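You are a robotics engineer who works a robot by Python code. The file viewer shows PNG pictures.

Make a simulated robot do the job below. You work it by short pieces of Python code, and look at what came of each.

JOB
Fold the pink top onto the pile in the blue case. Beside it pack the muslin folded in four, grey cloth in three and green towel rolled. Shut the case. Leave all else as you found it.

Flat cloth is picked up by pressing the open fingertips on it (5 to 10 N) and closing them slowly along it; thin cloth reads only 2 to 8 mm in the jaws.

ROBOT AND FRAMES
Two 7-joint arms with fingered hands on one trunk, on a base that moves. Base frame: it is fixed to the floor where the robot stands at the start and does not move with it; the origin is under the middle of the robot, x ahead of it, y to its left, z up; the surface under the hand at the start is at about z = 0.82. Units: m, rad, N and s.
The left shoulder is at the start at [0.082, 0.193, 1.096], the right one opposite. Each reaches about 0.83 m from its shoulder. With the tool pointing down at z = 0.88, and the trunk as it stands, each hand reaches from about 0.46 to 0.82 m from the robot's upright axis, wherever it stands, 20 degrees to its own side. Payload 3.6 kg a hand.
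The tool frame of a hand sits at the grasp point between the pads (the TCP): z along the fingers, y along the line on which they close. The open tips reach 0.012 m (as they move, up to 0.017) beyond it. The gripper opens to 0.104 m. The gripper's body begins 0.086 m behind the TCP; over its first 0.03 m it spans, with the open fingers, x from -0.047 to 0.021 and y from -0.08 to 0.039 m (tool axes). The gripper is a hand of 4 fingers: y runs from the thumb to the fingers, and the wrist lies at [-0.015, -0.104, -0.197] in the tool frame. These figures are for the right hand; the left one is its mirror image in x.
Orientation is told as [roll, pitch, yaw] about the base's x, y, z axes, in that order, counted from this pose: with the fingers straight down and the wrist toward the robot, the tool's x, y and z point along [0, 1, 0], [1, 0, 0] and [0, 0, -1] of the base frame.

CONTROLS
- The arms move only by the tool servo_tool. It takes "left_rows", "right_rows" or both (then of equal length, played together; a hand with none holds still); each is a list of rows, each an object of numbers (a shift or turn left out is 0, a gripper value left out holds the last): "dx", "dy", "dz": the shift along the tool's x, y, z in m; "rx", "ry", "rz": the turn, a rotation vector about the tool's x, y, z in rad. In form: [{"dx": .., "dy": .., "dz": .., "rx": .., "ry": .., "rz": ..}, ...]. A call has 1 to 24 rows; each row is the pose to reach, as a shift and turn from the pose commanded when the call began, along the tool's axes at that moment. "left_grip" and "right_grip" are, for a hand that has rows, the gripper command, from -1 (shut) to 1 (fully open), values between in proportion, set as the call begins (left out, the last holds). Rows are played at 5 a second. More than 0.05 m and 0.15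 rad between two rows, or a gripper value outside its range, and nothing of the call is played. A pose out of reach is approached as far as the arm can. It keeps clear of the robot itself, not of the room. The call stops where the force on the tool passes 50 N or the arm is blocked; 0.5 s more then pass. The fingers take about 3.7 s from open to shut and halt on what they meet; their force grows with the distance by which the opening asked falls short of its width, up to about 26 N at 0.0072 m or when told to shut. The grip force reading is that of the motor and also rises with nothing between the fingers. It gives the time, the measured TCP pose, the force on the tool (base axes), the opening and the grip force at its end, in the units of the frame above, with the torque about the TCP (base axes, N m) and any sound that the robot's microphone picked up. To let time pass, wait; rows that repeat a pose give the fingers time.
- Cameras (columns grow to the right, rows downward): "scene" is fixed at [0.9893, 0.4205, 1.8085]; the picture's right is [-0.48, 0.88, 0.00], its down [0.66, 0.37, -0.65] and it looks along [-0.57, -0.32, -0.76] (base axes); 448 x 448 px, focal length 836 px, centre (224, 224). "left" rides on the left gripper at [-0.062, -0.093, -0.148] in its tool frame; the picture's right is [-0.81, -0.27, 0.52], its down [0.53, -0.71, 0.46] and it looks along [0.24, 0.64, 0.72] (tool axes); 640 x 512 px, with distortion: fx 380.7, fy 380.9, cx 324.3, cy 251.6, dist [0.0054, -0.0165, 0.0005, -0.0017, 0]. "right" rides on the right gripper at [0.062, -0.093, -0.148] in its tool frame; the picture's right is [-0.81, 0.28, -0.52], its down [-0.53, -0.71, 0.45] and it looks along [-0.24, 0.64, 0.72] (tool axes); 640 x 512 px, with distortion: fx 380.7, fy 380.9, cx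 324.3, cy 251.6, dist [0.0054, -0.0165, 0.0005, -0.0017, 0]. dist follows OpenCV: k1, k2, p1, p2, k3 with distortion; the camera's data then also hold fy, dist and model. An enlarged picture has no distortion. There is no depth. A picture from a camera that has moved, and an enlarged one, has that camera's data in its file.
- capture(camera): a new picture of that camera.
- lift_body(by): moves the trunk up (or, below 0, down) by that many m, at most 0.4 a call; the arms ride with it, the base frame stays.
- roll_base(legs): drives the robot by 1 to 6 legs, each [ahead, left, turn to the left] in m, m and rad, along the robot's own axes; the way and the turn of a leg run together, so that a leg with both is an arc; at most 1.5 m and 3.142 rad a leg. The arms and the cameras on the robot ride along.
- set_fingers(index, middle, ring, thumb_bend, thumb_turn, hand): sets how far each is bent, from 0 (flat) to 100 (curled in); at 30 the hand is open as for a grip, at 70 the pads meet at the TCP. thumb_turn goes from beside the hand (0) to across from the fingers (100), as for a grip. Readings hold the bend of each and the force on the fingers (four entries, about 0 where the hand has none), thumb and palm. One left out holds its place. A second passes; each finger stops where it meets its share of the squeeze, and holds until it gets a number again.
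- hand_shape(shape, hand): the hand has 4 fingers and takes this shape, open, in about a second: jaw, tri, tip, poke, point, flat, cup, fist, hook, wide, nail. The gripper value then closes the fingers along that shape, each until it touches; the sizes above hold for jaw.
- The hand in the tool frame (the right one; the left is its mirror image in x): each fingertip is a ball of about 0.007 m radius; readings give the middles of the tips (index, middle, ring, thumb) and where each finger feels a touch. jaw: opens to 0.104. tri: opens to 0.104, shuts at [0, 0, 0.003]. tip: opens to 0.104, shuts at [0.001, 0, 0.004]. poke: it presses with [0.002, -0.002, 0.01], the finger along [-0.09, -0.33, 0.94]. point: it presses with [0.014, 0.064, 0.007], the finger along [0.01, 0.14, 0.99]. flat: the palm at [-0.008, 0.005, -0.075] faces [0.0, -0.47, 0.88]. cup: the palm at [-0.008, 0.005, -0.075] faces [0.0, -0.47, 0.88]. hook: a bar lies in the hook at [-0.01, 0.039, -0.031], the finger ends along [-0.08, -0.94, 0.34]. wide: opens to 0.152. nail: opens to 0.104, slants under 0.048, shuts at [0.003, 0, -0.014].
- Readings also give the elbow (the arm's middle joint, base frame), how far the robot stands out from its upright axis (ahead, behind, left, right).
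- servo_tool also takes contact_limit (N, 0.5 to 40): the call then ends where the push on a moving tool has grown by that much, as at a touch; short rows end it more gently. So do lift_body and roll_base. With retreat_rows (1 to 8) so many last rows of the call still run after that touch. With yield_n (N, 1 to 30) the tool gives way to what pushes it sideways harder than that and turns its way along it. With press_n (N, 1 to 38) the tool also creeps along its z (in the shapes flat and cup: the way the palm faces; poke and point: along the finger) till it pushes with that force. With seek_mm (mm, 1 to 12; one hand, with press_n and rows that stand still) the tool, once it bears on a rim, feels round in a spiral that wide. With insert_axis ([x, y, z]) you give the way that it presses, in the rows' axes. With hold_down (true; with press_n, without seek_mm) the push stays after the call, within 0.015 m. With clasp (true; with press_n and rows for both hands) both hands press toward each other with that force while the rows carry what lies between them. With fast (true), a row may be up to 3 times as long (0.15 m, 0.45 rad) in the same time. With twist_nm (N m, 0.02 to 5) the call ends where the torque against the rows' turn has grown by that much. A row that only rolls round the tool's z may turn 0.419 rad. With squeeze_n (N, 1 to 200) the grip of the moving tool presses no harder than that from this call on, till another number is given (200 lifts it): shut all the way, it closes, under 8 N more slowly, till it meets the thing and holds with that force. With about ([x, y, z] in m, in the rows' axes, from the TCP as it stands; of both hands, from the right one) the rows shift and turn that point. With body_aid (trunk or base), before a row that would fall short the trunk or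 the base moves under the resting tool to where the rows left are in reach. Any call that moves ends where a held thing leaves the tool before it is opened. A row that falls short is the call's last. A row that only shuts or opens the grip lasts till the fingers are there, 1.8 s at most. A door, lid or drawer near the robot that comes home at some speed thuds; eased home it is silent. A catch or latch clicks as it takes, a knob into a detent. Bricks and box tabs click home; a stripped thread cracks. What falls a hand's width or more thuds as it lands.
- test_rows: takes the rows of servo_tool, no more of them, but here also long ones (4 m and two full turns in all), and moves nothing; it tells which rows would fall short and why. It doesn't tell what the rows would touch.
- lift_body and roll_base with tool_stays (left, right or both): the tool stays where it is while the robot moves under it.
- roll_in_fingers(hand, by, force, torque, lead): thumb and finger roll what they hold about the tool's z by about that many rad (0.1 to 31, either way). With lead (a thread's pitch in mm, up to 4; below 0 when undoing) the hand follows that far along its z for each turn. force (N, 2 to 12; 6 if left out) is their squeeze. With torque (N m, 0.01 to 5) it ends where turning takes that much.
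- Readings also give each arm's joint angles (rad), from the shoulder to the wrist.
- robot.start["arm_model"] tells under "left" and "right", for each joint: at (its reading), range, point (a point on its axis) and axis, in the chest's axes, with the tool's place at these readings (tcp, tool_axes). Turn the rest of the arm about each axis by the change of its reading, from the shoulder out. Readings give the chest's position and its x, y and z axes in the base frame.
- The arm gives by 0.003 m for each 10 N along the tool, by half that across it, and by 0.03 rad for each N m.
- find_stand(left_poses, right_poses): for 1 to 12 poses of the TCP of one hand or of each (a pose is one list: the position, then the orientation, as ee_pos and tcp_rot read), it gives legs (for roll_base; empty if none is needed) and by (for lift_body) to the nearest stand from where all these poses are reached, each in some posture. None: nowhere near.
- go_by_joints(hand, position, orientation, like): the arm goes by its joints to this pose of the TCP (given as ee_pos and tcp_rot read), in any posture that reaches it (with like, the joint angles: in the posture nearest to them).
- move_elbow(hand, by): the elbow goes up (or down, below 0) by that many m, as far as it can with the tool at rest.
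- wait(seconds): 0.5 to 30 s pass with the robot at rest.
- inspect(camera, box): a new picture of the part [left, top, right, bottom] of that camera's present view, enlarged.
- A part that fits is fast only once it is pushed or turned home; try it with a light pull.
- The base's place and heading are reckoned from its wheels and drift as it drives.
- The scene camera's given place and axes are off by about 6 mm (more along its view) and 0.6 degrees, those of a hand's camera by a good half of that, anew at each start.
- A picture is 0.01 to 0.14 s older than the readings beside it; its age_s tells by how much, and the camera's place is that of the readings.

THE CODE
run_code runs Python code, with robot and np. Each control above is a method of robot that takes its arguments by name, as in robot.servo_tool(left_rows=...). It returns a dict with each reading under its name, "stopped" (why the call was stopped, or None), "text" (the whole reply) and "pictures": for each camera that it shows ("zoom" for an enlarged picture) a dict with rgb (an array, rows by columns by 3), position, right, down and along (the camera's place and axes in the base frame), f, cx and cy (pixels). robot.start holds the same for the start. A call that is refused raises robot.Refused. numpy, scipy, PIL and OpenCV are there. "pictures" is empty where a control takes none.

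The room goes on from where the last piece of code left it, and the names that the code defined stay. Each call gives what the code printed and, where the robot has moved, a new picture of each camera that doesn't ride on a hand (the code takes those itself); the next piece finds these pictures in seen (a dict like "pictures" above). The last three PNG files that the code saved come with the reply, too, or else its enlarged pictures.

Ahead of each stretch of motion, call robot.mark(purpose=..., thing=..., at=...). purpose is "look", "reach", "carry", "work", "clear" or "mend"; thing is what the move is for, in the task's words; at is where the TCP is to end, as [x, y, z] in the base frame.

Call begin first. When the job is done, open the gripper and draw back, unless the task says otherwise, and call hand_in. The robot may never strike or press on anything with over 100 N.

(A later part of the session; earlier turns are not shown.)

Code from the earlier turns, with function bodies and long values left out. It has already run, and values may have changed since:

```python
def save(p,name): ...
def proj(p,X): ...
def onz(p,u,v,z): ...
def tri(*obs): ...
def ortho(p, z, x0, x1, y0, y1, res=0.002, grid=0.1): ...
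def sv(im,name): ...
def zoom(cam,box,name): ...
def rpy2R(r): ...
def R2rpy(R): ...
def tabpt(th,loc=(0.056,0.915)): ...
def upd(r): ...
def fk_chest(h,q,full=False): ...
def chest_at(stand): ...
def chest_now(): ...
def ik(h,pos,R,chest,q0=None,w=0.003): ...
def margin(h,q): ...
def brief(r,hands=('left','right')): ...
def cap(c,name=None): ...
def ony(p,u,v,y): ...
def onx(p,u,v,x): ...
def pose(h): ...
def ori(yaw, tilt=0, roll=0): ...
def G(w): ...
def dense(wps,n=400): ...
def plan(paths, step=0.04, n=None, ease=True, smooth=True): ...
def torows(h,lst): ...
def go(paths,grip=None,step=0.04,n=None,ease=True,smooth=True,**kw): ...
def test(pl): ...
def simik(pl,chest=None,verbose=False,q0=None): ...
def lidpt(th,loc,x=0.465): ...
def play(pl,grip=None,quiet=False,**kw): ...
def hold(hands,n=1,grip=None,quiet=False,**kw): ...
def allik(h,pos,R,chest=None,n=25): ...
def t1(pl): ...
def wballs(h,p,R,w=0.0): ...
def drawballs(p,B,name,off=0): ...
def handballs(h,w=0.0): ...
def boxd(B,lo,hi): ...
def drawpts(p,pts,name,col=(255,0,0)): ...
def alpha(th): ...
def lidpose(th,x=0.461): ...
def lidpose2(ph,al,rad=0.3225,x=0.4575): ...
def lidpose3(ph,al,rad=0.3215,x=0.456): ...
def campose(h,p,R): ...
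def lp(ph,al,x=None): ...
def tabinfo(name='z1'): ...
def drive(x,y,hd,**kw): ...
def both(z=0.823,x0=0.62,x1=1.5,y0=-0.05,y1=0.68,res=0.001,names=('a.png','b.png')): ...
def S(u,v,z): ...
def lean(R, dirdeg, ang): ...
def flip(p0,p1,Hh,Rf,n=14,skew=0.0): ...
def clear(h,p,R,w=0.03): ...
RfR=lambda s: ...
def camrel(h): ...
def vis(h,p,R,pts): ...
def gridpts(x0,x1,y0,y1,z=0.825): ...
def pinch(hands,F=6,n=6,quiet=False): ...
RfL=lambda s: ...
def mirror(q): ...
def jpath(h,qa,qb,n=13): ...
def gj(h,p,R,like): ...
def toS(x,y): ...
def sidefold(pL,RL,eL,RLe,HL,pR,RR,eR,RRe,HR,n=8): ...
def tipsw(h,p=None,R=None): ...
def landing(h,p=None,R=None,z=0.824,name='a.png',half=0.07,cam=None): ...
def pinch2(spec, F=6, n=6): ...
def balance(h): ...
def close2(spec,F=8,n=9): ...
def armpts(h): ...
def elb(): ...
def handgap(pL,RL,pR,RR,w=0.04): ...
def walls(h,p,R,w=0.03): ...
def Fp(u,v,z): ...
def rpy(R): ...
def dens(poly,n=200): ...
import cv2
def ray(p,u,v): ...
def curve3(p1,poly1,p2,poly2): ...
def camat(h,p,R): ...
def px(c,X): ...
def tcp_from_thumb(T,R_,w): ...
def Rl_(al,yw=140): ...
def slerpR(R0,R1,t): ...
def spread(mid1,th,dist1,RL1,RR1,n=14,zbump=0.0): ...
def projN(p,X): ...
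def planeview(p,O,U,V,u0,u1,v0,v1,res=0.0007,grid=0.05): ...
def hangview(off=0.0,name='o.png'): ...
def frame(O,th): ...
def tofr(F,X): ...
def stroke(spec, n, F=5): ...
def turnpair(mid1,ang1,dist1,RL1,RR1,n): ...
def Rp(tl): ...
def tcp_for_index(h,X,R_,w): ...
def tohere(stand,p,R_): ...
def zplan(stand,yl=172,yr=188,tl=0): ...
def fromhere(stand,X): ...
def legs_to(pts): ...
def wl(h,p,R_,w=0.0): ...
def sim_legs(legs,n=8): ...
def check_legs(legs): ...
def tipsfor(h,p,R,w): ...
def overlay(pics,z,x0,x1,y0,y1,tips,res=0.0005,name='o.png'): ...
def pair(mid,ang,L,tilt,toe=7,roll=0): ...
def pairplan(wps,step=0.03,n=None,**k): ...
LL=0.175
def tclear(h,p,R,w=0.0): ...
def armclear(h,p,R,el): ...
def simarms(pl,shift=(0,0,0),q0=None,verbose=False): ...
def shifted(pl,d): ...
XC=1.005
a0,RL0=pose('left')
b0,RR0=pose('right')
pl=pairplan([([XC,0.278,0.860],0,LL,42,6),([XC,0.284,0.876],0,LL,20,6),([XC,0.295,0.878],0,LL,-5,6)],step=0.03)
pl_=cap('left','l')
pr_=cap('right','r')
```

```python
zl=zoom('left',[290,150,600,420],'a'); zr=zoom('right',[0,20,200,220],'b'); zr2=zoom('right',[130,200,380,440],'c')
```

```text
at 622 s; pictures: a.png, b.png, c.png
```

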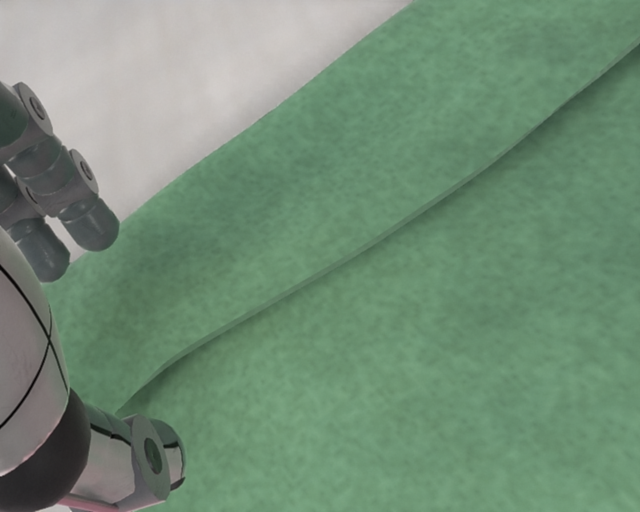

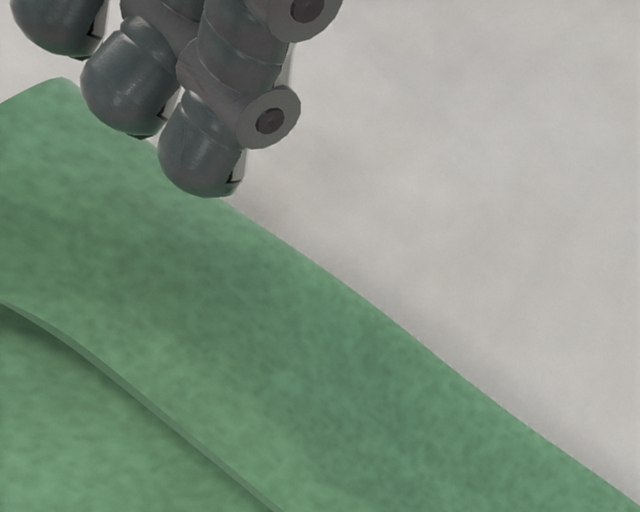

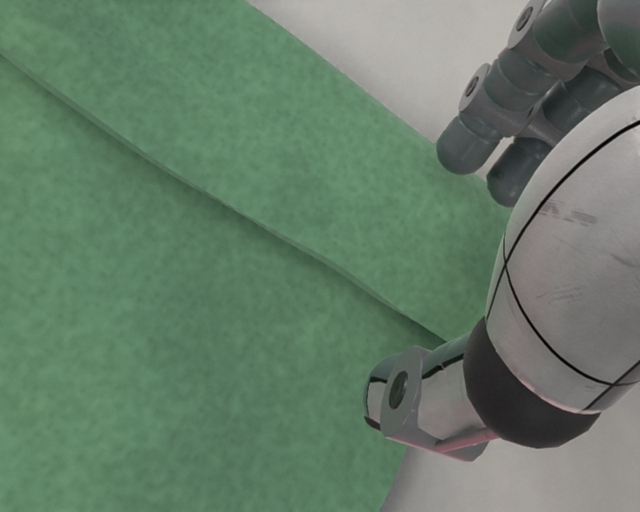

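```python
from scipy import ndimage as ndi
def zoomat(cam,X,half):
    p=cap(cam); uv=proj(p,np.array(X,float)); u,v=uv
    b=[int(np.clip(u-half*1.25,0,640-2.5*half)),int(np.clip(v-half,0,512-2*half))]; 
    return robot.inspect(camera=cam,box=[b[0],b[1],int(b[0]+2.5*half),int(b[1]+2*half)])['pictures']['zoom']
def profile(pa,pb,O,U,V,u0,u1,v0,v1,z0=0.818,z1=0.875,res=0.0006,name='o.png'):
    us=np.arange(u0,u1,res); vs=np.arange(v0,v1,res); zs=np.arange(z0,z1,res)
    UU,VV=np.meshgrid(us,vs); out=np.zeros((len(zs),len(vs)))
    ga=[cv2.cvtColor(np.asarray(p['rgb']).astype(np.uint8),cv2.COLOR_RGB2GRAY).astype(np.float32) for p in (pa,pb)]
    for i,z in enumerate(zs):
        X=np.array(O,float)+UU[...,None]*np.array(U,float)+VV[...,None]*np.array(V,float); X[...,2]=z
        I=[];ok=np.ones(UU.shape,bool)
        for p,g in zip((pa,pb),ga):
            uv=np.nan_to_num(proj(p,X),nan=-10).astype(np.float32)
            ok&=(uv[...,0]>1)&(uv[...,0]<g.shape[1]-2)&(uv[...,1]>1)&(uv[...,1]<g.shape[0]-2)
            im=cv2.remap(g,uv[...,0],uv[...,1],cv2.INTER_LINEAR,borderMode=cv2.BORDER_REPLICATE)
            I.append(ndi.gaussian_filter(im,0.8)-ndi.gaussian_filter1d(ndi.gaussian_filter(im,0.8),6,axis=1))
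        f=lambda a:ndi.gaussian_filter1d((a*ok).sum(1),2)
        out[i]=f(I[0]*I[1])/np.sqrt(f(I[0]**2)*f(I[1]**2)+1e-3)
    im=cv2.applyColorMap((np.clip(out[::-1],0,1)*255).astype(np.uint8),cv2.COLORMAP_INFERNO)[...,::-1]
    k=4; im=cv2.resize(im,None,fx=k,fy=k,interpolation=cv2.INTER_LINEAR).copy()
    for z in np.arange(0.82,z1,0.01):
        y=int((zs[-1]-z)/res*k); cv2.line(im,(0,y),(im.shape[1],y),(80,160,80),1); cv2.putText(im,'%.2f'%z,(0,y),0,0.4,(0,255,0),1)
    for v in np.arange(np.ceil(v0/0.01)*0.01,v1,0.01):
        x=int((v-v0)/res*k); cv2.line(im,(x,0),(x,im.shape[0]),(80,160,80),1); cv2.putText(im,'%.2f'%v,(x,12),0,0.4,(0,255,0),1)
    sv(im,name); return out
za=zoomat('left',[1.005,0.30,0.83],110); zb=zoomat('right',[1.005,0.30,0.83],110)
o=profile(za,zb,[1.005,0,0],[1,0,0],[0,1,0],-0.03,0.03,0.23,0.37)
```

```text
at 622 s; pictures: o.png
```

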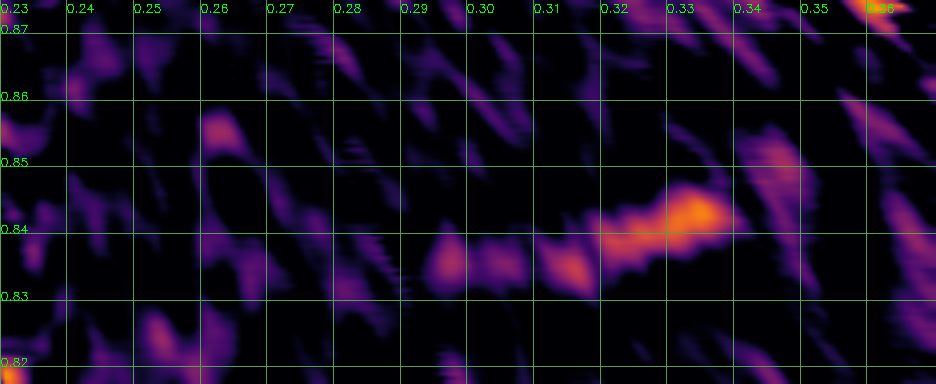

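```python
import time
class Chain:
    def __init__(s,X,c=0.010,th=0.0045,muc=0.5,mut=0.2):
        s.X=np.array(X,float); s.N=len(X); s.ds=float(np.mean(np.linalg.norm(np.diff(s.X,axis=0),axis=1)))
        s.V=np.zeros_like(s.X); s.B=c**3; s.th=th; s.muc=muc; s.mut=mut
        s.m=s.ds/9.81; s.dt=3e-4; s.ks=1500.; s.kc=150.; s.kt=100.; s.t=0
        s.tt=np.zeros(s.N); s.tc=np.zeros((2,s.N)); s.tf={}
        I=np.arange(s.N)[:,None]; J=np.arange(s.N-1)[None,:]; s.mask=np.where((J>=I-2)&(J<=I+1),1.0,0.0)
        s.k=0; s.pin=None
    def step(s,caps=()):
        X,V,N=s.X,s.V,s.N; F=np.zeros_like(X); F[:,1]-=s.ds
        E=X[1:]-X[:-1]; L=np.hypot(E[:,0],E[:,1]); T=E/L[:,None]; Nn=np.c_[-T[:,1],T[:,0]]
        dv=V[1:]-V[:-1]; f=(s.ks*(L-s.ds)+0.3*(dv*T).sum(1))[:,None]*T; F[:-1]+=f; F[1:]-=f
        a=np.arctan2(T[:-1,0]*T[1:,1]-T[:-1,1]*T[1:,0],(T[:-1]*T[1:]).sum(1)); om=(dv*Nn).sum(1)/L
        Mo=np.r_[0,s.B/s.ds*(a+0.004*(om[1:]-om[:-1])),0]; q=((Mo[1:]-Mo[:-1])/L)[:,None]*Nn; F[1:]+=q; F[:-1]-=q
        pen=np.maximum(0,s.th/2-X[:,1]); fn=np.maximum(0,s.kc*pen-0.15*V[:,1]*(pen>0)); F[:,1]+=fn
        s.tt=np.clip(s.tt+s.kt*V[:,0]*s.dt,-s.mut*fn,s.mut*fn); F[:,0]-=np.clip(s.tt+0.1*V[:,0],-s.mut*fn,s.mut*fn)
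        if s.k%8==0:
            D=X[:,None,:]-X[None,:-1,:]; u=np.clip((D*T[None]).sum(2)/L[None],0,1); W=D-u[...,None]*E[None]; d=np.hypot(W[...,0],W[...,1])+s.mask
            Pn=np.r_[Nn[:1],Nn[:-1]+Nn[1:],Nn[-1:]]; side=(W*Pn[:,None,:]).sum(2)>0
            s.J=[np.argmin(d+side,1),np.argmin(d+~side,1)]; ii=np.arange(N); s.ok=[(d+side)[ii,s.J[0]]<s.th*1.8,(d+~side)[ii,s.J[1]]<s.th*1.8]
        for k in (0,1):
            i=np.nonzero(s.ok[k])[0]; s.tc[k][~s.ok[k]]=0
            if len(i)==0: continue
            j=s.J[k][i]; D=X[i]-X[j]; u=np.clip((D*T[j]).sum(1)/L[j],0,1); W=D-u[:,None]*E[j]; d=np.hypot(W[:,0],W[:,1])+1e-9; n=W/d[:,None]; t=np.c_[-n[:,1],n[:,0]]
            vr=V[i]-V[j]*(1-u[:,None])-V[j+1]*u[:,None]; pen=np.maximum(0,s.th-d); fn=np.maximum(0,s.kc*pen-0.08*(vr*n).sum(1)*(pen>0)); vt=(vr*t).sum(1)
            s.tc[k][i]=np.clip(s.tc[k][i]+s.kt*vt*s.dt,-s.muc*fn,s.muc*fn); f=fn[:,None]*n-np.clip(s.tc[k][i]+0.05*vt,-s.muc*fn,s.muc*fn)[:,None]*t
            F[i]+=f; np.add.at(F,j,-f*(1-u[:,None])); np.add.at(F,j+1,-f*u[:,None])
        s.Ff=np.zeros(2)
        for ci,(A,B_,r,mu,vA,vB) in enumerate(caps):
            e=B_-A; u=np.clip((X-A)@e/(e@e+1e-12),0,1); W=X-A-u[:,None]*e; d=np.hypot(W[:,0],W[:,1])+1e-9; pen=r+s.th/2-d
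            if pen.max()<=0: s.tf.pop(ci,None); continue
            n=W/d[:,None]; t=np.c_[-n[:,1],n[:,0]]; vr=V-vA-(vB-vA)*u[:,None]; pen=np.maximum(pen,0)
            fn=np.maximum(0,s.kc*pen-0.1*(vr*n).sum(1)*(pen>0)); vt=(vr*t).sum(1)
            h=np.clip(s.tf.get(ci,0)+s.kt*vt*s.dt,-mu*fn,mu*fn); s.tf[ci]=h; f=fn[:,None]*n-np.clip(h+0.05*vt,-mu*fn,mu*fn)[:,None]*t; F+=f; s.Ff+=f.sum(0)
        V+=s.dt*(F/s.m-4*V)
        if s.pin is not None: V[s.pin[0]]=(s.pin[1]-X[s.pin[0]])/s.dt*0.2
        X+=s.dt*V; s.t+=s.dt; s.k+=1
    def run(s,T):
        for _ in range(int(T/s.dt)): s.step()
    def turns(s):
        E=np.diff(s.X,axis=0); a=np.unwrap(np.arctan2(E[:,1],E[:,0])); return (a[-1]-a[0])/2/np.pi
def resample(Pp,N=54,Ltot=0.265):
    Pp=np.array(Pp); s=np.r_[0,np.cumsum(np.linalg.norm(np.diff(Pp,axis=0),axis=1))]; q=np.linspace(s[-1]-Ltot,s[-1],N)
    return np.c_[np.interp(q,s,Pp[:,0]),np.interp(q,s,Pp[:,1])]
def flatspiral(nf,b,flap,r0=0.005,th=0.0047,yf=0.33):
    # nf half turns; straight runs b; built from the inner hem outward, then placed with its last run on the table
    pts=[np.array([0.,0.])]; ang=0.; p=np.array([flap,0.]); pts.append(p.copy())
    for k in range(nf):
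        r=r0+k*th/2
        for _ in range(20):
            ang-=np.pi/40; p=p+r*np.pi/20*np.array([np.cos(ang),np.sin(ang)]); ang-=np.pi/40; pts.append(p.copy())
        p=p+(b if k<nf-1 else 0.4)*np.array([np.cos(ang),np.sin(ang)]); pts.append(p.copy())
    Pp=np.array(pts)
    if nf%2==0: Pp=-Pp
    Pp=Pp[::-1]; X=resample(Pp); X[:,1]+=th/2-X[:,1].min(); X[:,0]+=yf-X[:,0].max(); return X
def drawch(frames,name='o.png',x0=0.10,x1=0.40,zh=0.07,res=0.0005,cols=2):
    ims=[]
    for X,caps,txt in frames:
        im=np.full((int(zh/res),int((x1-x0)/res),3),255,np.uint8); f=lambda p:(int((p[0]-x0)/res),int((zh-0.004-p[1])/res))
        for g in np.arange(np.ceil(x0/0.05)*0.05,x1,0.05): cv2.line(im,f((g,0)),f((g,zh)),(225,225,225),1)
        cv2.line(im,f((x0,0)),f((x1,0)),(0,0,0),1)
        for cp in caps: cv2.line(im,f(cp[0]),f(cp[1]),(170,170,220),int(2*cp[2]/res))
        cv2.polylines(im,[np.array([f(p) for p in X])],False,(60,160,80),7); cv2.polylines(im,[np.array([f(p) for p in X])],False,(0,60,0),1)
        cv2.putText(im,txt,(3,14),0,0.45,(200,0,0),1); ims.append(im)
    while len(ims)%cols: ims.append(np.full_like(ims[0],255))
    sv(np.vstack([np.hstack(ims[i:i+cols]) for i in range(0,len(ims),cols)]),name)
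t0=time.time(); fr=[]
for nf,b,flap in [(1,0,0.048),(2,0.022,0.026),(2,0.035,0.028),(3,0.022,0.024),(4,0.022,0.024),(5,0.018,0.02)]:
    ch=Chain(flatspiral(nf,b,flap)); fr.append((ch.X.copy(),[],'nf %d b %.3f: %.2f'%(nf,b,ch.turns()))); ch.run(1.2); fr.append((ch.X.copy(),[],'%.2f'%ch.turns()))
print(time.time()-t0); drawch(fr)
```

```text
4.870950937271118
at 622 s; pictures: o.png
```

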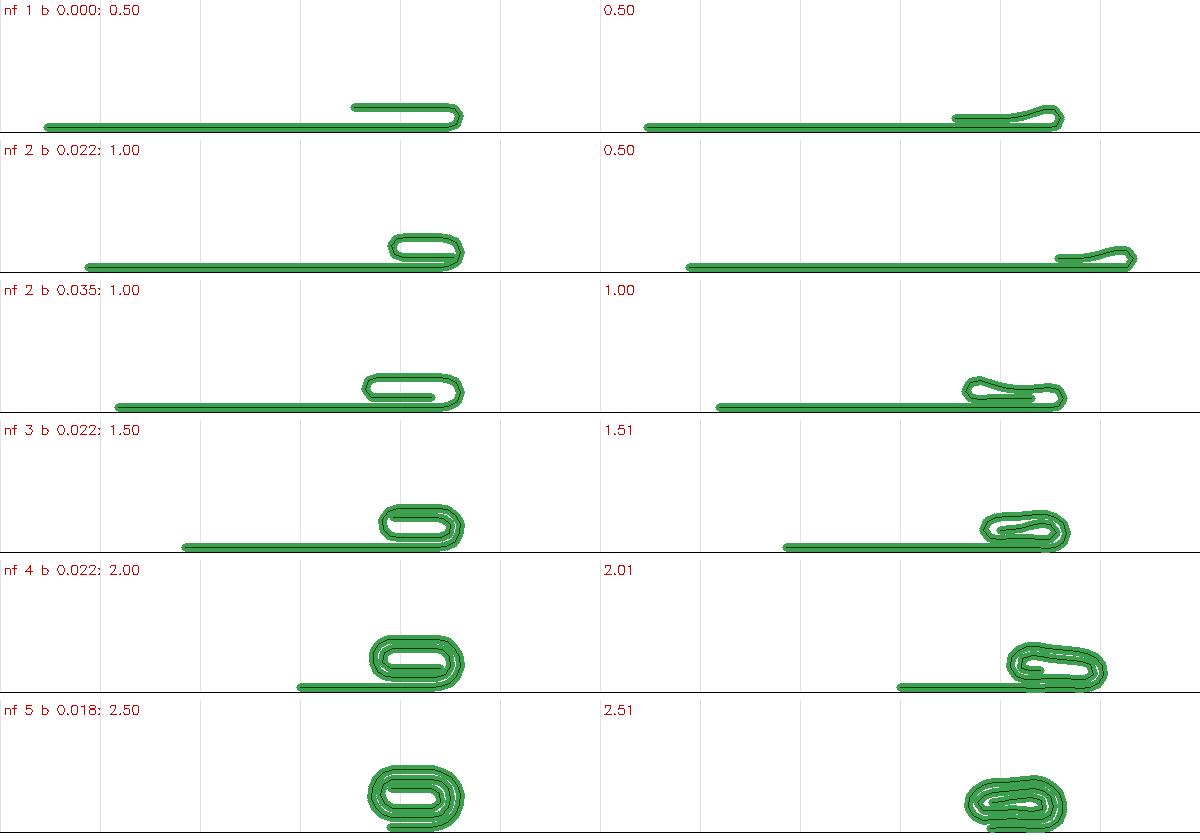

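```python
def stereo_strip(pa,pb,xc,ys,z=0.825,hw=0.025,hh=0.005,res=0.0003):
    out=[]
    for y in ys:
        A=ortho(pa,z,xc-hw,xc+hw,y-hh,y+hh,res,0)[...,1].astype(np.float32); B=ortho(pb,z,xc-hw-0.014,xc+hw+0.014,y-hh-0.006,y+hh+0.006,res,0)[...,1].astype(np.float32)
        hp=lambda im:ndi.gaussian_filter(im,1.2)-ndi.gaussian_filter1d(ndi.gaussian_filter(im,1.2),10,axis=1)
        m=cv2.matchTemplate(hp(B),hp(A),cv2.TM_CCOEFF_NORMED); j,i=np.unravel_index(m.argmax(),m.shape)
        dx=i*res-0.014; dy=-(j*res-0.006)
        Xa=np.array([xc,y,z]); Xb=Xa+[dx,dy,0]; ua=proj(pa,Xa); ub=proj(pb,Xb); X=tri((pa,*ua),(pb,*ub))[0]
        out.append((y,m.max(),dx,dy,*X))
    return np.array(out)
np.set_printoptions(suppress=True,linewidth=150)
print(np.round(stereo_strip(za,zb,1.005,np.arange(0.25,0.345,0.007)),4))
fr=[]
for c in [0.010,0.013,0.016]:
    for nf,b,flap in [(1,0,0.046),(2,0.022,0.026)]:
        ch=Chain(flatspiral(nf,b,flap),c=c); ch.run(1.5); fr.append((ch.X.copy(),[],'c %.3f nf %d: %.2f h %.4f'%(c,nf,ch.turns(),ch.X[:,1].max()+0.00225)))
drawch(fr,x0=0.15,x1=0.45)
```

```text
[[ 0.25    0.8527 -0.014   0.0057  0.9993  0.2457  0.86  ]
 [ 0.257   0.7469 -0.0014  0.0033  1.0044  0.2576  0.8293]
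 [ 0.264   0.7364 -0.0014  0.003   1.0044  0.2644  0.8292]
 [ 0.271   0.71   -0.0017  0.0027  1.0042  0.2708  0.83  ]
 [ 0.278   0.6531 -0.0017  0.0024  1.0042  0.2775  0.83  ]
 [ 0.285   0.7122 -0.0017  0.0021  1.0042  0.2842  0.8299]
 [ 0.292   0.1875 -0.0077 -0.0042  1.0015  0.2818  0.8463]
 [ 0.299   0.6524 -0.0038  0.0015  1.0033  0.2952  0.8356]
 [ 0.306   0.7077 -0.0038  0.0012  1.0033  0.3017  0.8356]
 [ 0.313   0.6195 -0.0038  0.0012  1.0033  0.3083  0.8356]
 [ 0.32    0.6442 -0.0038  0.0009  1.0032  0.3148  0.8356]
 [ 0.327   0.5671 -0.0047  0.0006  1.0028  0.32    0.838 ]
 [ 0.334   0.6585 -0.0053  0.0003  1.0026  0.3255  0.8396]
 [ 0.341   0.687  -0.0062  0.      1.0022  0.3305  0.8419]]
at 622 s; pictures: o.png
```

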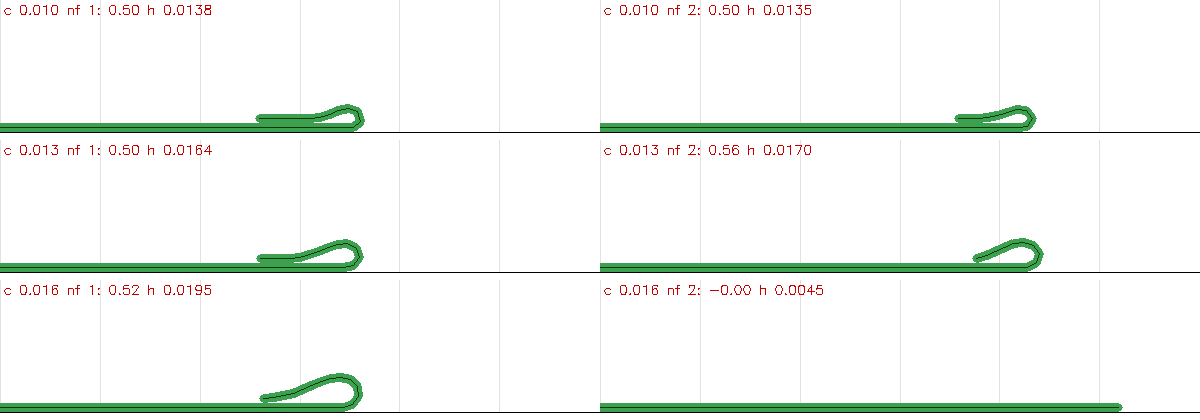

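```python
KW=dict(c=0.012,th=0.0055,muc=0.5)
def fs(nf,b,flap,r0=0.0055): return flatspiral(nf,b,flap,r0=r0,th=0.0057)
def P1of(ch):
    X=ch.X; d=np.linalg.norm(X[:-6]-X[-1],axis=1); E=np.diff(X,axis=0); a=np.unwrap(np.arctan2(E[:,1],E[:,0])); ok=(a[-1]-a[:len(d)])>0.8*np.pi
    if not ok.any(): return np.nan
    return (ch.N-1-np.argmin(np.where(ok,d,1)))*ch.ds
fr=[]
for muc in [0.35,0.7]:
  for b,flap in [(0.026,0.03),(0.031,0.035),(0.036,0.04),(0.042,0.045)]:
    ch=Chain(fs(2,b,flap),c=0.012,th=0.0055,muc=muc); p=P1of(ch); ch.run(1.5); fr.append((ch.X.copy(),[],'mu %.2f b %.3f P1 %.3f -> %.2f'%(muc,b,p,ch.turns())))
  for nf,b,flap in [(3,0.012,0.015),(3,0.02,0.022),(4,0.012,0.015),(4,0.02,0.022)]:
    ch=Chain(fs(nf,b,flap),c=0.012,th=0.0055,muc=muc); p=P1of(ch); ch.run(1.5); fr.append((ch.X.copy(),[],'mu %.2f nf %d b %.3f P1 %.3f -> %.2f'%(muc,nf,b,p,ch.turns())))
drawch(fr,x0=0.15,x1=0.45,zh=0.055)
```

```text
at 622 s; pictures: o.png
```

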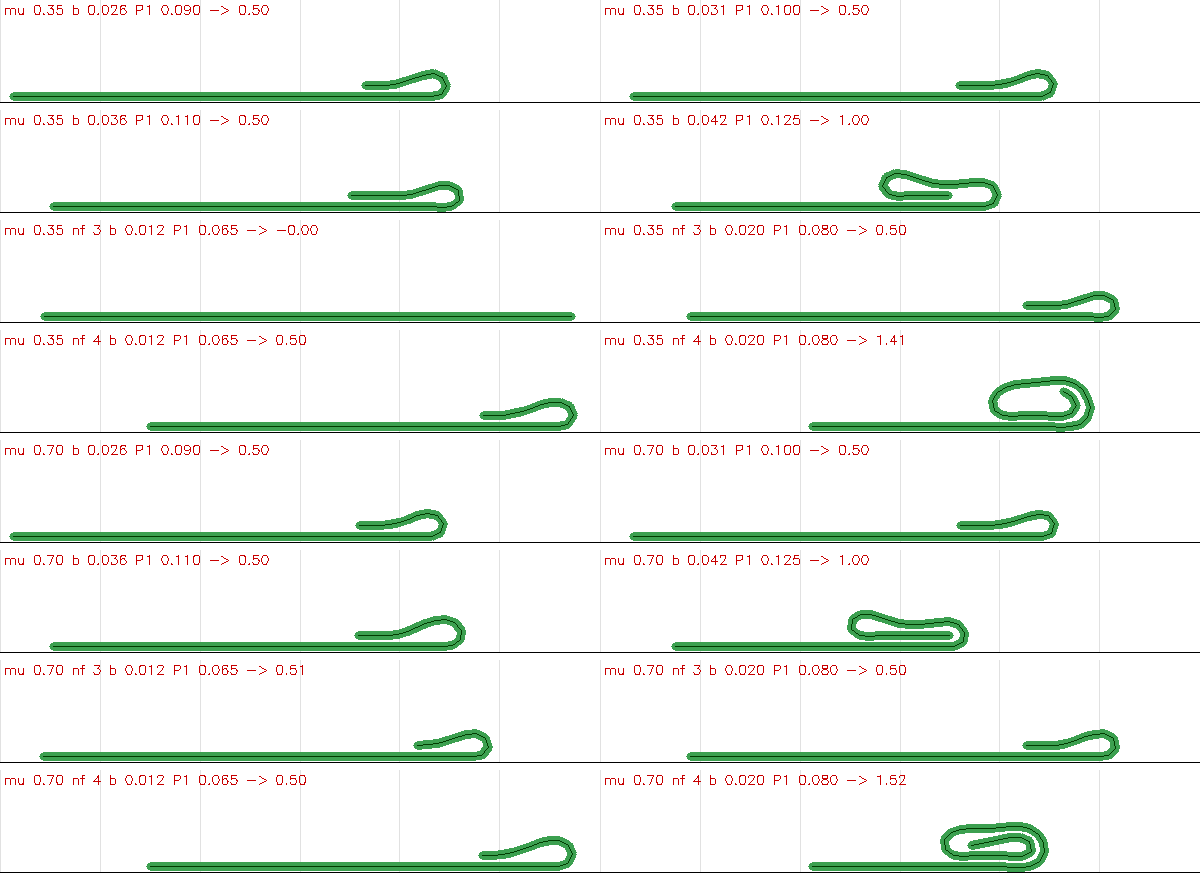

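```python
import copy
def hand2d(y,z,tilt,w,muf=1.0,mut=0.3):
    o=w/2; c,s=np.cos(np.radians(tilt)),np.sin(np.radians(tilt))
    f=lambda a,b:np.array([y+a*c+b*s,z+a*s-b*c])
    Fp=[f(0.007+o,0.004),f(0.021+0.8*o,-0.010),f(0.032+0.55*o,-0.031),f(0.024+0.27*o,-0.055)]
    Tp=[f(-0.008-o,0.003),f(-0.014-0.85*o,-0.014),f(-0.023-0.5*o,-0.042)]
    return [(Fp[0],Fp[1],0.007,muf),(Fp[1],Fp[2],0.008,muf*0.6),(Fp[2],Fp[3],0.009,muf*0.6),(Tp[0],Tp[1],0.007,mut),(Tp[1],Tp[2],0.009,mut)]
def runpath(ch,keys,fn,fr=None,every=0.4,txt=''):
    keys=np.array(keys,float); T=keys[-1,0]; n=int(T/ch.dt); nxt=0; blk=10
    at=lambda t:fn(*[np.interp(t,keys[:,0],keys[:,k]) for k in range(1,keys.shape[1])])
    for i in range(0,n,blk):
        t=i*ch.dt; c0=at(t); c1=at(t+blk*ch.dt); vs=[((b[0]-a[0])/(blk*ch.dt),(b[1]-a[1])/(blk*ch.dt)) for a,b in zip(c0,c1)]
        near=[k for k,a in enumerate(c0) if min(a[0][1],a[1][1])-a[2]<ch.X[:,1].max()+0.006]
        for j in range(blk):
            ch.step([(c0[k][0]+vs[k][0]*j*ch.dt,c0[k][1]+vs[k][1]*j*ch.dt,c0[k][2],c0[k][3],vs[k][0],vs[k][1]) for k in near])
        if fr is not None and t>=nxt: fr.append((ch.X.copy(),c1,'%s t%.1f %.2f'%(txt,t,ch.turns()))); nxt+=every
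    if fr is not None: fr.append((ch.X.copy(),c1,'%s end %.2f P1 %.3f'%(txt,ch.turns(),P1of(ch))))
def plate(y,z,al,mu=0.6,Lp=0.4):
    d=np.array([-np.cos(np.radians(al)),np.sin(np.radians(al))]); A=np.array([y,z+0.008]); return [(A,A+d*Lp,0.008,mu)]
t0=time.time(); fr=[]
for mu,z0,z1 in [(0.6,0.019,0.027),(0.6,0.021,0.031)]:
    ch=Chain(fs(2,0.042,0.045),**KW); ch.run(0.5)
    runpath(ch,[(0,0.50,0.035,0),(0.4,0.50,z0,0),(1.0,0.44,z0+0.002,0),(2.8,0.26,z1,0)],lambda y,z,al:plate(y,z,al,mu),fr,0.45,'z0 %.3f'%z0)
print(time.time()-t0); drawch(fr,x0=0.08,x1=0.38,zh=0.055)
```

```text
5.803466320037842
at 622 s; pictures: o.png
```

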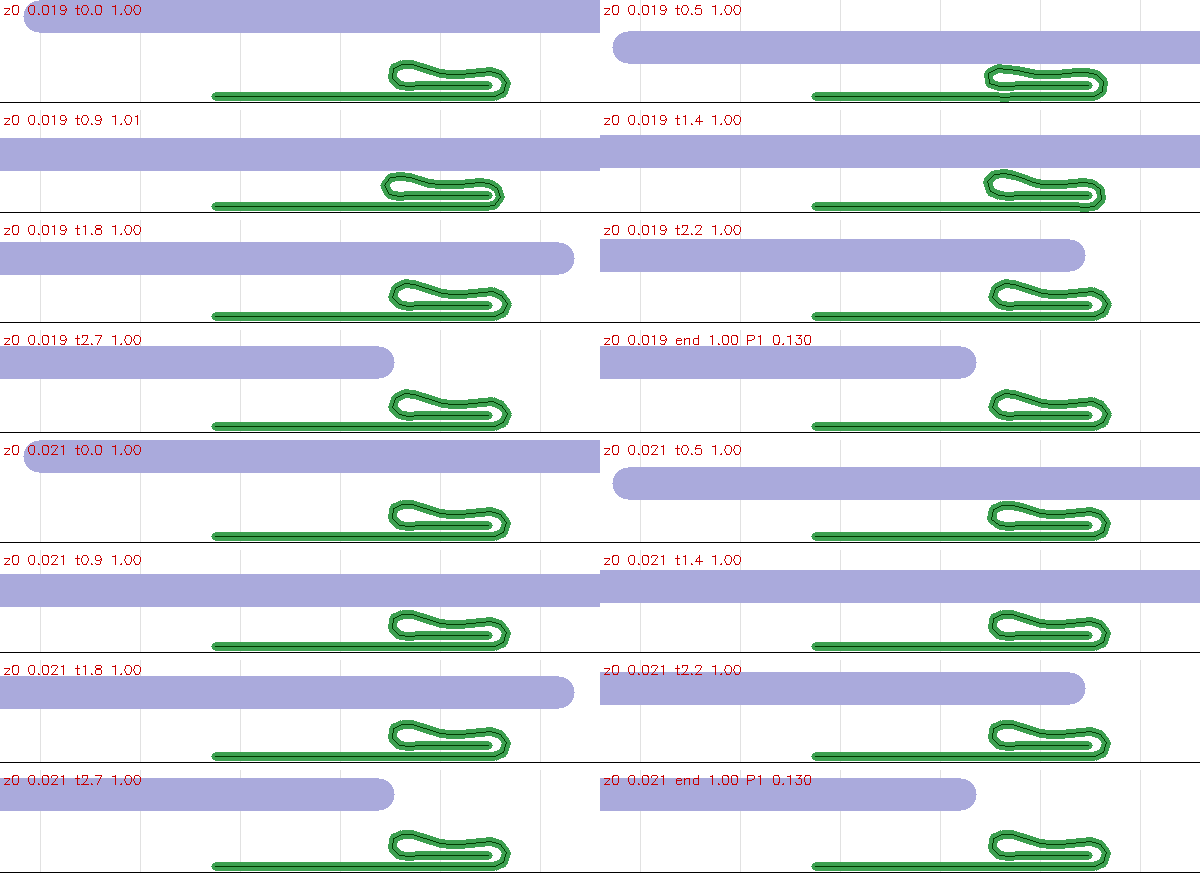

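```python
def tf2pose(ty,tz,fy,fz):
    d=np.hypot(fy-ty,fz-tz); w=max(0,d-0.015); tilt=np.degrees(np.arctan2(fz-tz,fy-ty)+0.001/d)
    c,s=np.cos(np.radians(tilt)),np.sin(np.radians(tilt)); a,b=0.007+w/2,0.004
    return fy-a*c-b*s, fz-a*s+b*c, tilt, w
def handtf(muf=1.0,mut=0.3): return lambda ty,tz,fy,fz:hand2d(*tf2pose(ty,tz,fy,fz),muf,mut)
def start(**k):
    kw=dict(KW); kw.update(k); ch=Chain(flatspiral(1,0,0.044,r0=0.0055,th=0.0057,yf=0.337),**kw); ch.run(0.6); return ch
ch0=start(); print(ch0.X[-1],ch0.X[0],ch0.X[:,0].max())
fr=[]
for fz1,fy1 in [(0.008,0.314),(0.022,0.314)]:
    ch=copy.deepcopy(ch0)
    runpath(ch,[(0,0.281,0.0135,0.351,0.008),(0.6,0.281,0.0135,0.332,0.008),(1.3,0.281,0.0135,fy1,fz1),(2.0,0.268,0.014,0.298,0.034),(2.6,0.25,0.025,0.278,0.042)],handtf(),fr,0.38,'')
drawch(fr,x0=0.10,x1=0.40,zh=0.06)
```

```text
[0.2891 0.0082] [0.1284 0.0027] 0.3372101054592307
at 622 s; pictures: o.png
```

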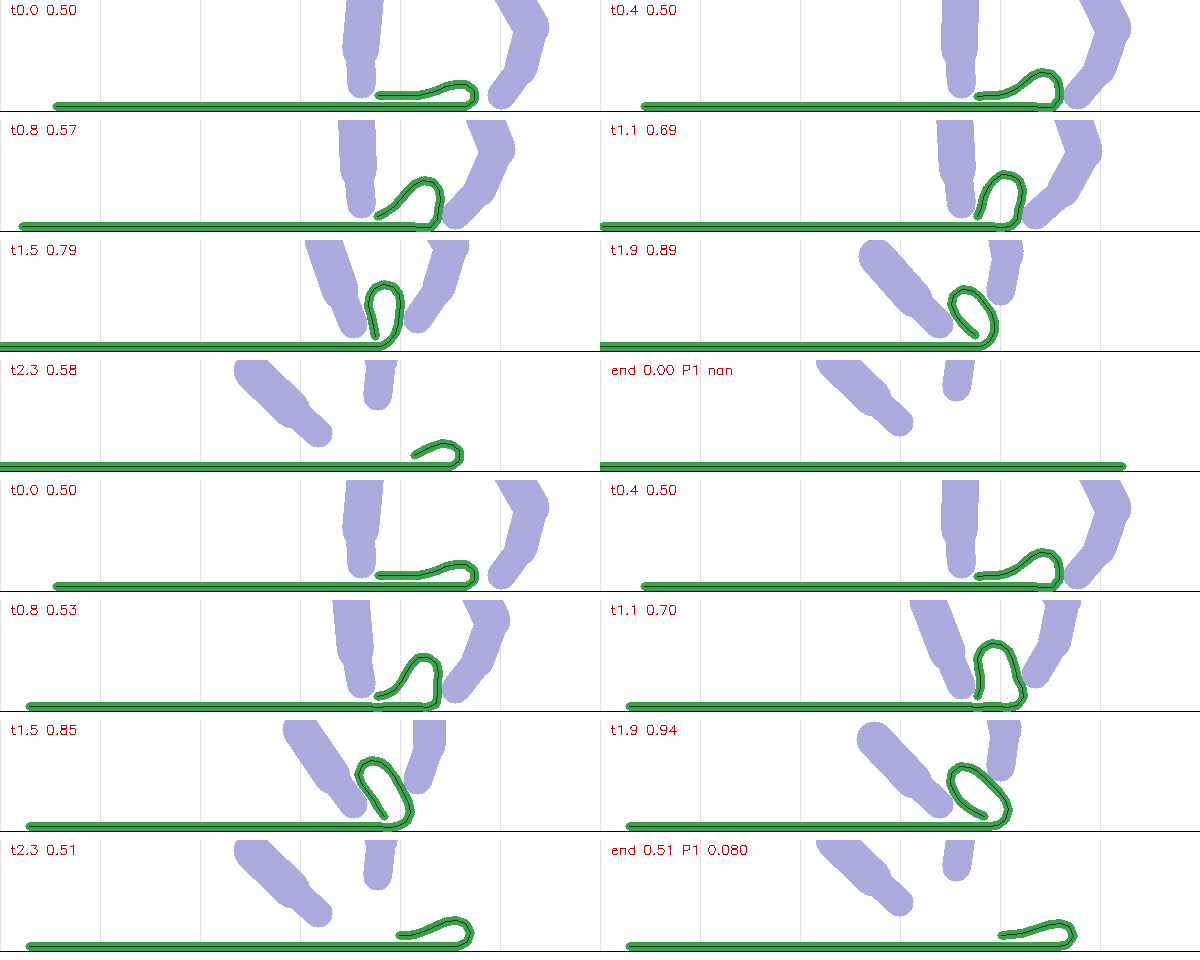

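```python
import os
print(os.cpu_count())
def core(ch,muf=1.0,mut=0.3,fr=None):
    runpath(ch,[(0,0.281,0.0135,0.351,0.008),(0.6,0.281,0.0135,0.332,0.008),(1.3,0.281,0.0135,0.316,0.014)],handtf(muf,mut),fr,5)
    return ch
chc=core(copy.deepcopy(ch0))
def rear(ch,z=0.008):
    X=ch.X; dz=np.abs(X[:,1]-z); m=dz<0.0097; return (X[m,0]+np.sqrt(0.00975**2-dz[m]**2)).max()
def pawcycle(ch,fy,a1,h1,a2,h2,adv,muf=1.0,D=0.06,fr=None,every=0.45,T=1.0):
    k=[(0,fy,0.008),(0.5*T,fy-a1,0.008+h1),(T,fy-a2,0.008+h2),(T+0.25,fy-adv,0.008+h2*0.75),(T+0.55,fy-adv,0.008),(T+0.9,fy-adv,0.008)]
    runpath(ch,[(t,y-D,z+0.006,y,z) for t,y,z in k],handtf(muf),fr,every)
    return fy-adv
fr=[]
ch=copy.deepcopy(chc)
runpath(ch,[(0,0.281,0.0135,0.316,0.014),(0.5,0.272,0.0135,0.304,0.022),(1.0,0.255,0.0135,0.292,0.024),(1.3,0.245,0.014,0.305,0.016),(1.6,0.245,0.014,0.305,0.008),(2.0,0.245,0.014,0.305,0.008)],handtf(),fr,0.4)
fy=0.305
for i in range(2): fy=pawcycle(ch,fy,0.018,0.010,0.04,0.018,0.018,fr=fr)
drawch(fr,x0=0.06,x1=0.36,zh=0.05)
```

```text
2
at 622 s; pictures: o.png
```

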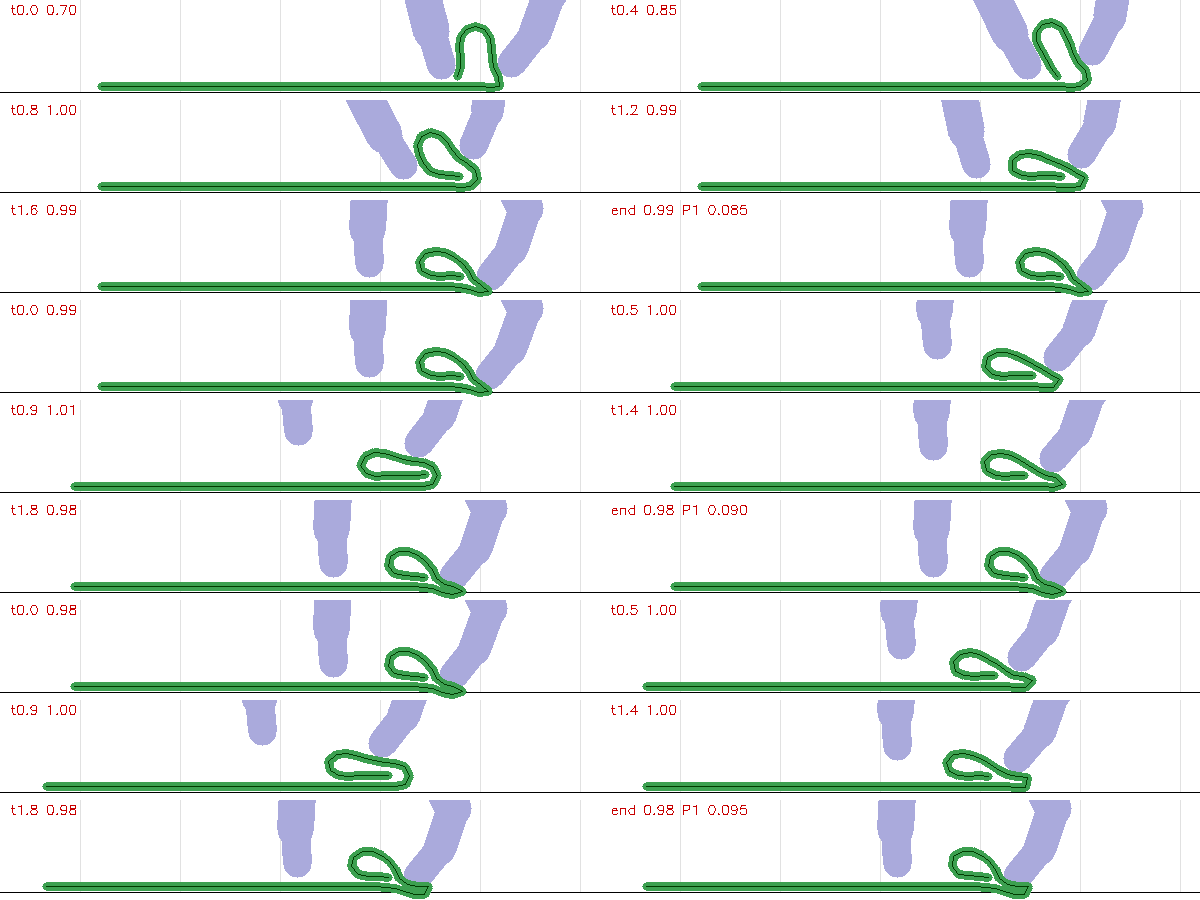

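```python
def uspiral(nf,b,flap,yn=0.2):
    X=fs(nf,b,flap); X=-X; X[:,1]+=0.00275-X[:,1].min(); X[:,0]+=yn-X[:,0].min(); return X
fr=[]
for nf,b,flap in [(1,0,0.02),(1,0,0.03),(2,0.012,0.014),(2,0.022,0.024),(3,0.012,0.014),(3,0.022,0.024),(4,0.012,0.014),(4,0.02,0.022)]:
    ch=Chain(uspiral(nf,b,flap),c=0.012,th=0.0055,muc=0.4); p=P1of(ch); fr.append((ch.X.copy(),[],'nf %d P1 %.3f'%(nf,p))); ch.run(1.5); fr.append((ch.X.copy(),[],'%.2f P1 %.3f'%(ch.turns(),P1of(ch))))
drawch(fr,x0=0.15,x1=0.45,zh=0.055)
```

```text
at 622 s; pictures: o.png
```

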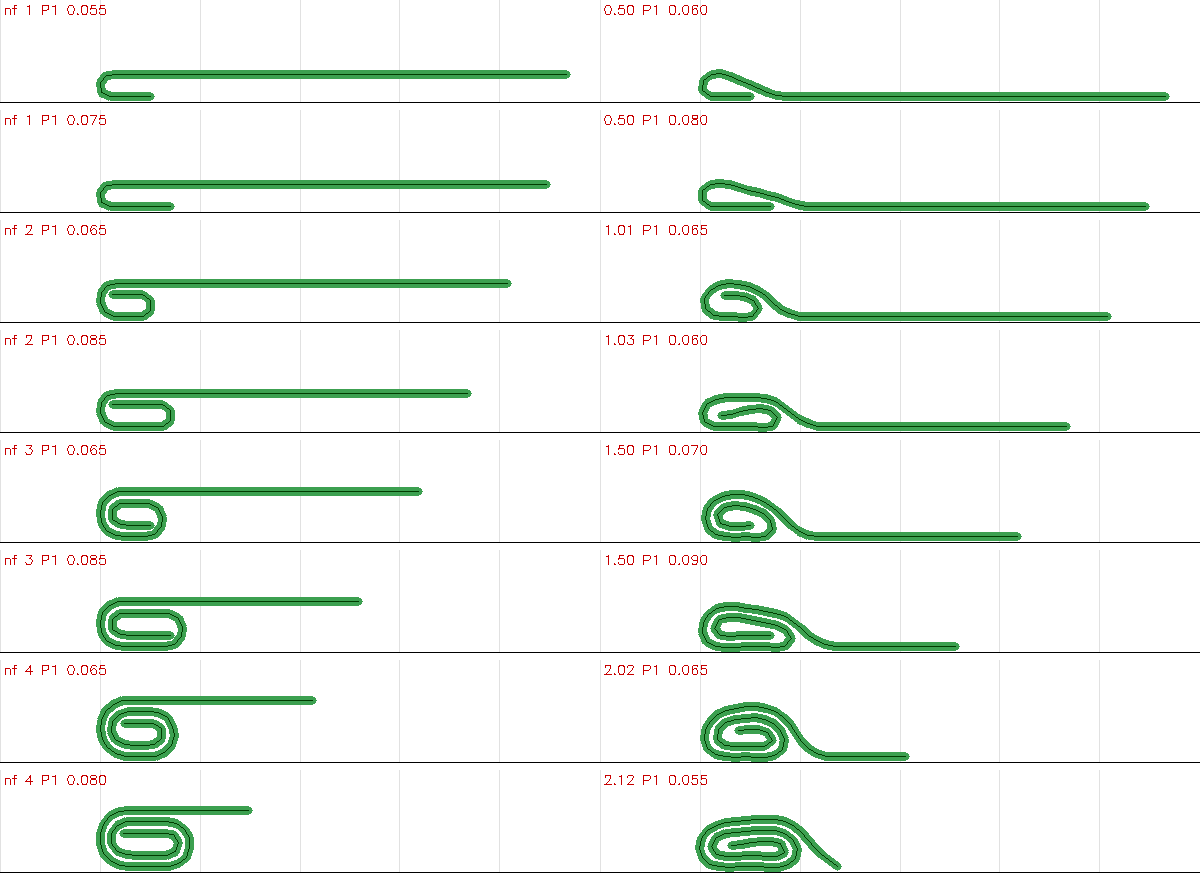

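```python
def packdims(ch):
    X=ch.X; yn=X[:,0].min()-0.00275; H=X[:,1].max()+0.00275
    E=np.diff(X,axis=0); a=np.unwrap(np.arctan2(E[:,1],E[:,0])); inner=np.nonzero(a-a[0]>0.9*np.pi)[0]
    yf=X[inner+1,0].max()+0.00275 if len(inner) else yn+0.03
    return yn,yf,H
def handp(muf=1.0,mut=0.5): return lambda y,z,tl,w:hand2d(y,z,tl,w,muf,mut)
def ucycle(ch,mode='across',gap=0.014,wfrac=0.62,tilt1=50,back=0.025,lift=0.016,zrel=0.024,muf=1.0,mut=0.5,fr=None,every=0.55,zt=None):
    yn,yf,H=packdims(ch); W=yf-yn; nl=2*ch.turns()+1
    wq=max(0.009,wfrac*0.0055*(nl+1)*1.3)
    if mode=='across': th0=(yn-0.009,zt or max(0.012,H*0.62)); th1=(yn+0.002,th0[1])
    else: th0=(yn+0.35*W,nl*0.0055+0.007); th1=(yn+0.35*W,nl*0.0055+0.006)
    f0=(yf+gap,0.0125); d=wq+0.015; dz=f0[1]-th1[1]; f1=(th1[0]+np.sqrt(max(d*d-dz*dz,1e-5)),0.0125)
    p0=tf2pose(*th0,*f0); p1=tf2pose(*th1,*f1); y1,z1,tl1,w1=p1
    zr=max(zrel,0.0085+(w1/2+0.008)*np.sin(np.radians(tilt1))+0.002)
    keys=[(0,p0[0],p0[1]+0.025,p0[2],p0[3]),(0.4,*p0),(1.3,*p1),(1.8,y1-back*0.3,z1+lift,tl1*0.5+10,w1),(2.3,y1-back*0.7,zr+0.006,tilt1,w1),(2.6,y1-back,zr,tilt1,w1)]
    c,s=np.cos(np.radians(tilt1)),np.sin(np.radians(tilt1))
    keys+=[(3.2,y1-back-0.02+0.004*c,zr+0.004*s,tilt1,w1+0.008),(3.6,y1-back-0.04,zr+0.02,tilt1-10,w1+0.016),(4.0,y1-back-0.04,zr+0.05,tilt1-20,w1+0.016)]
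    runpath(ch,keys,handp(muf,mut),fr,every)
    return ch.turns()
for mode in ['across','edge']:
    fr=[]; ch=Chain(uspiral(2,0.018,0.02,yn=0.3),c=0.012,th=0.0055,muc=0.5); ch.run(0.6)
    for i in range(2): print(mode,np.round(packdims(ch),3),round(ucycle(ch,mode,fr=fr),2))
    drawch(fr,mode[0]+'.png',x0=0.18,x1=0.40,zh=0.06,cols=3)
```

```text
across [0.299 0.337 0.021] 1.5
across [0.272 0.311 0.026] 1.5
edge [0.299 0.337 0.021] 1.03
edge [0.299 0.341 0.021] 1.0
at 622 s; pictures: a.png, e.png
```

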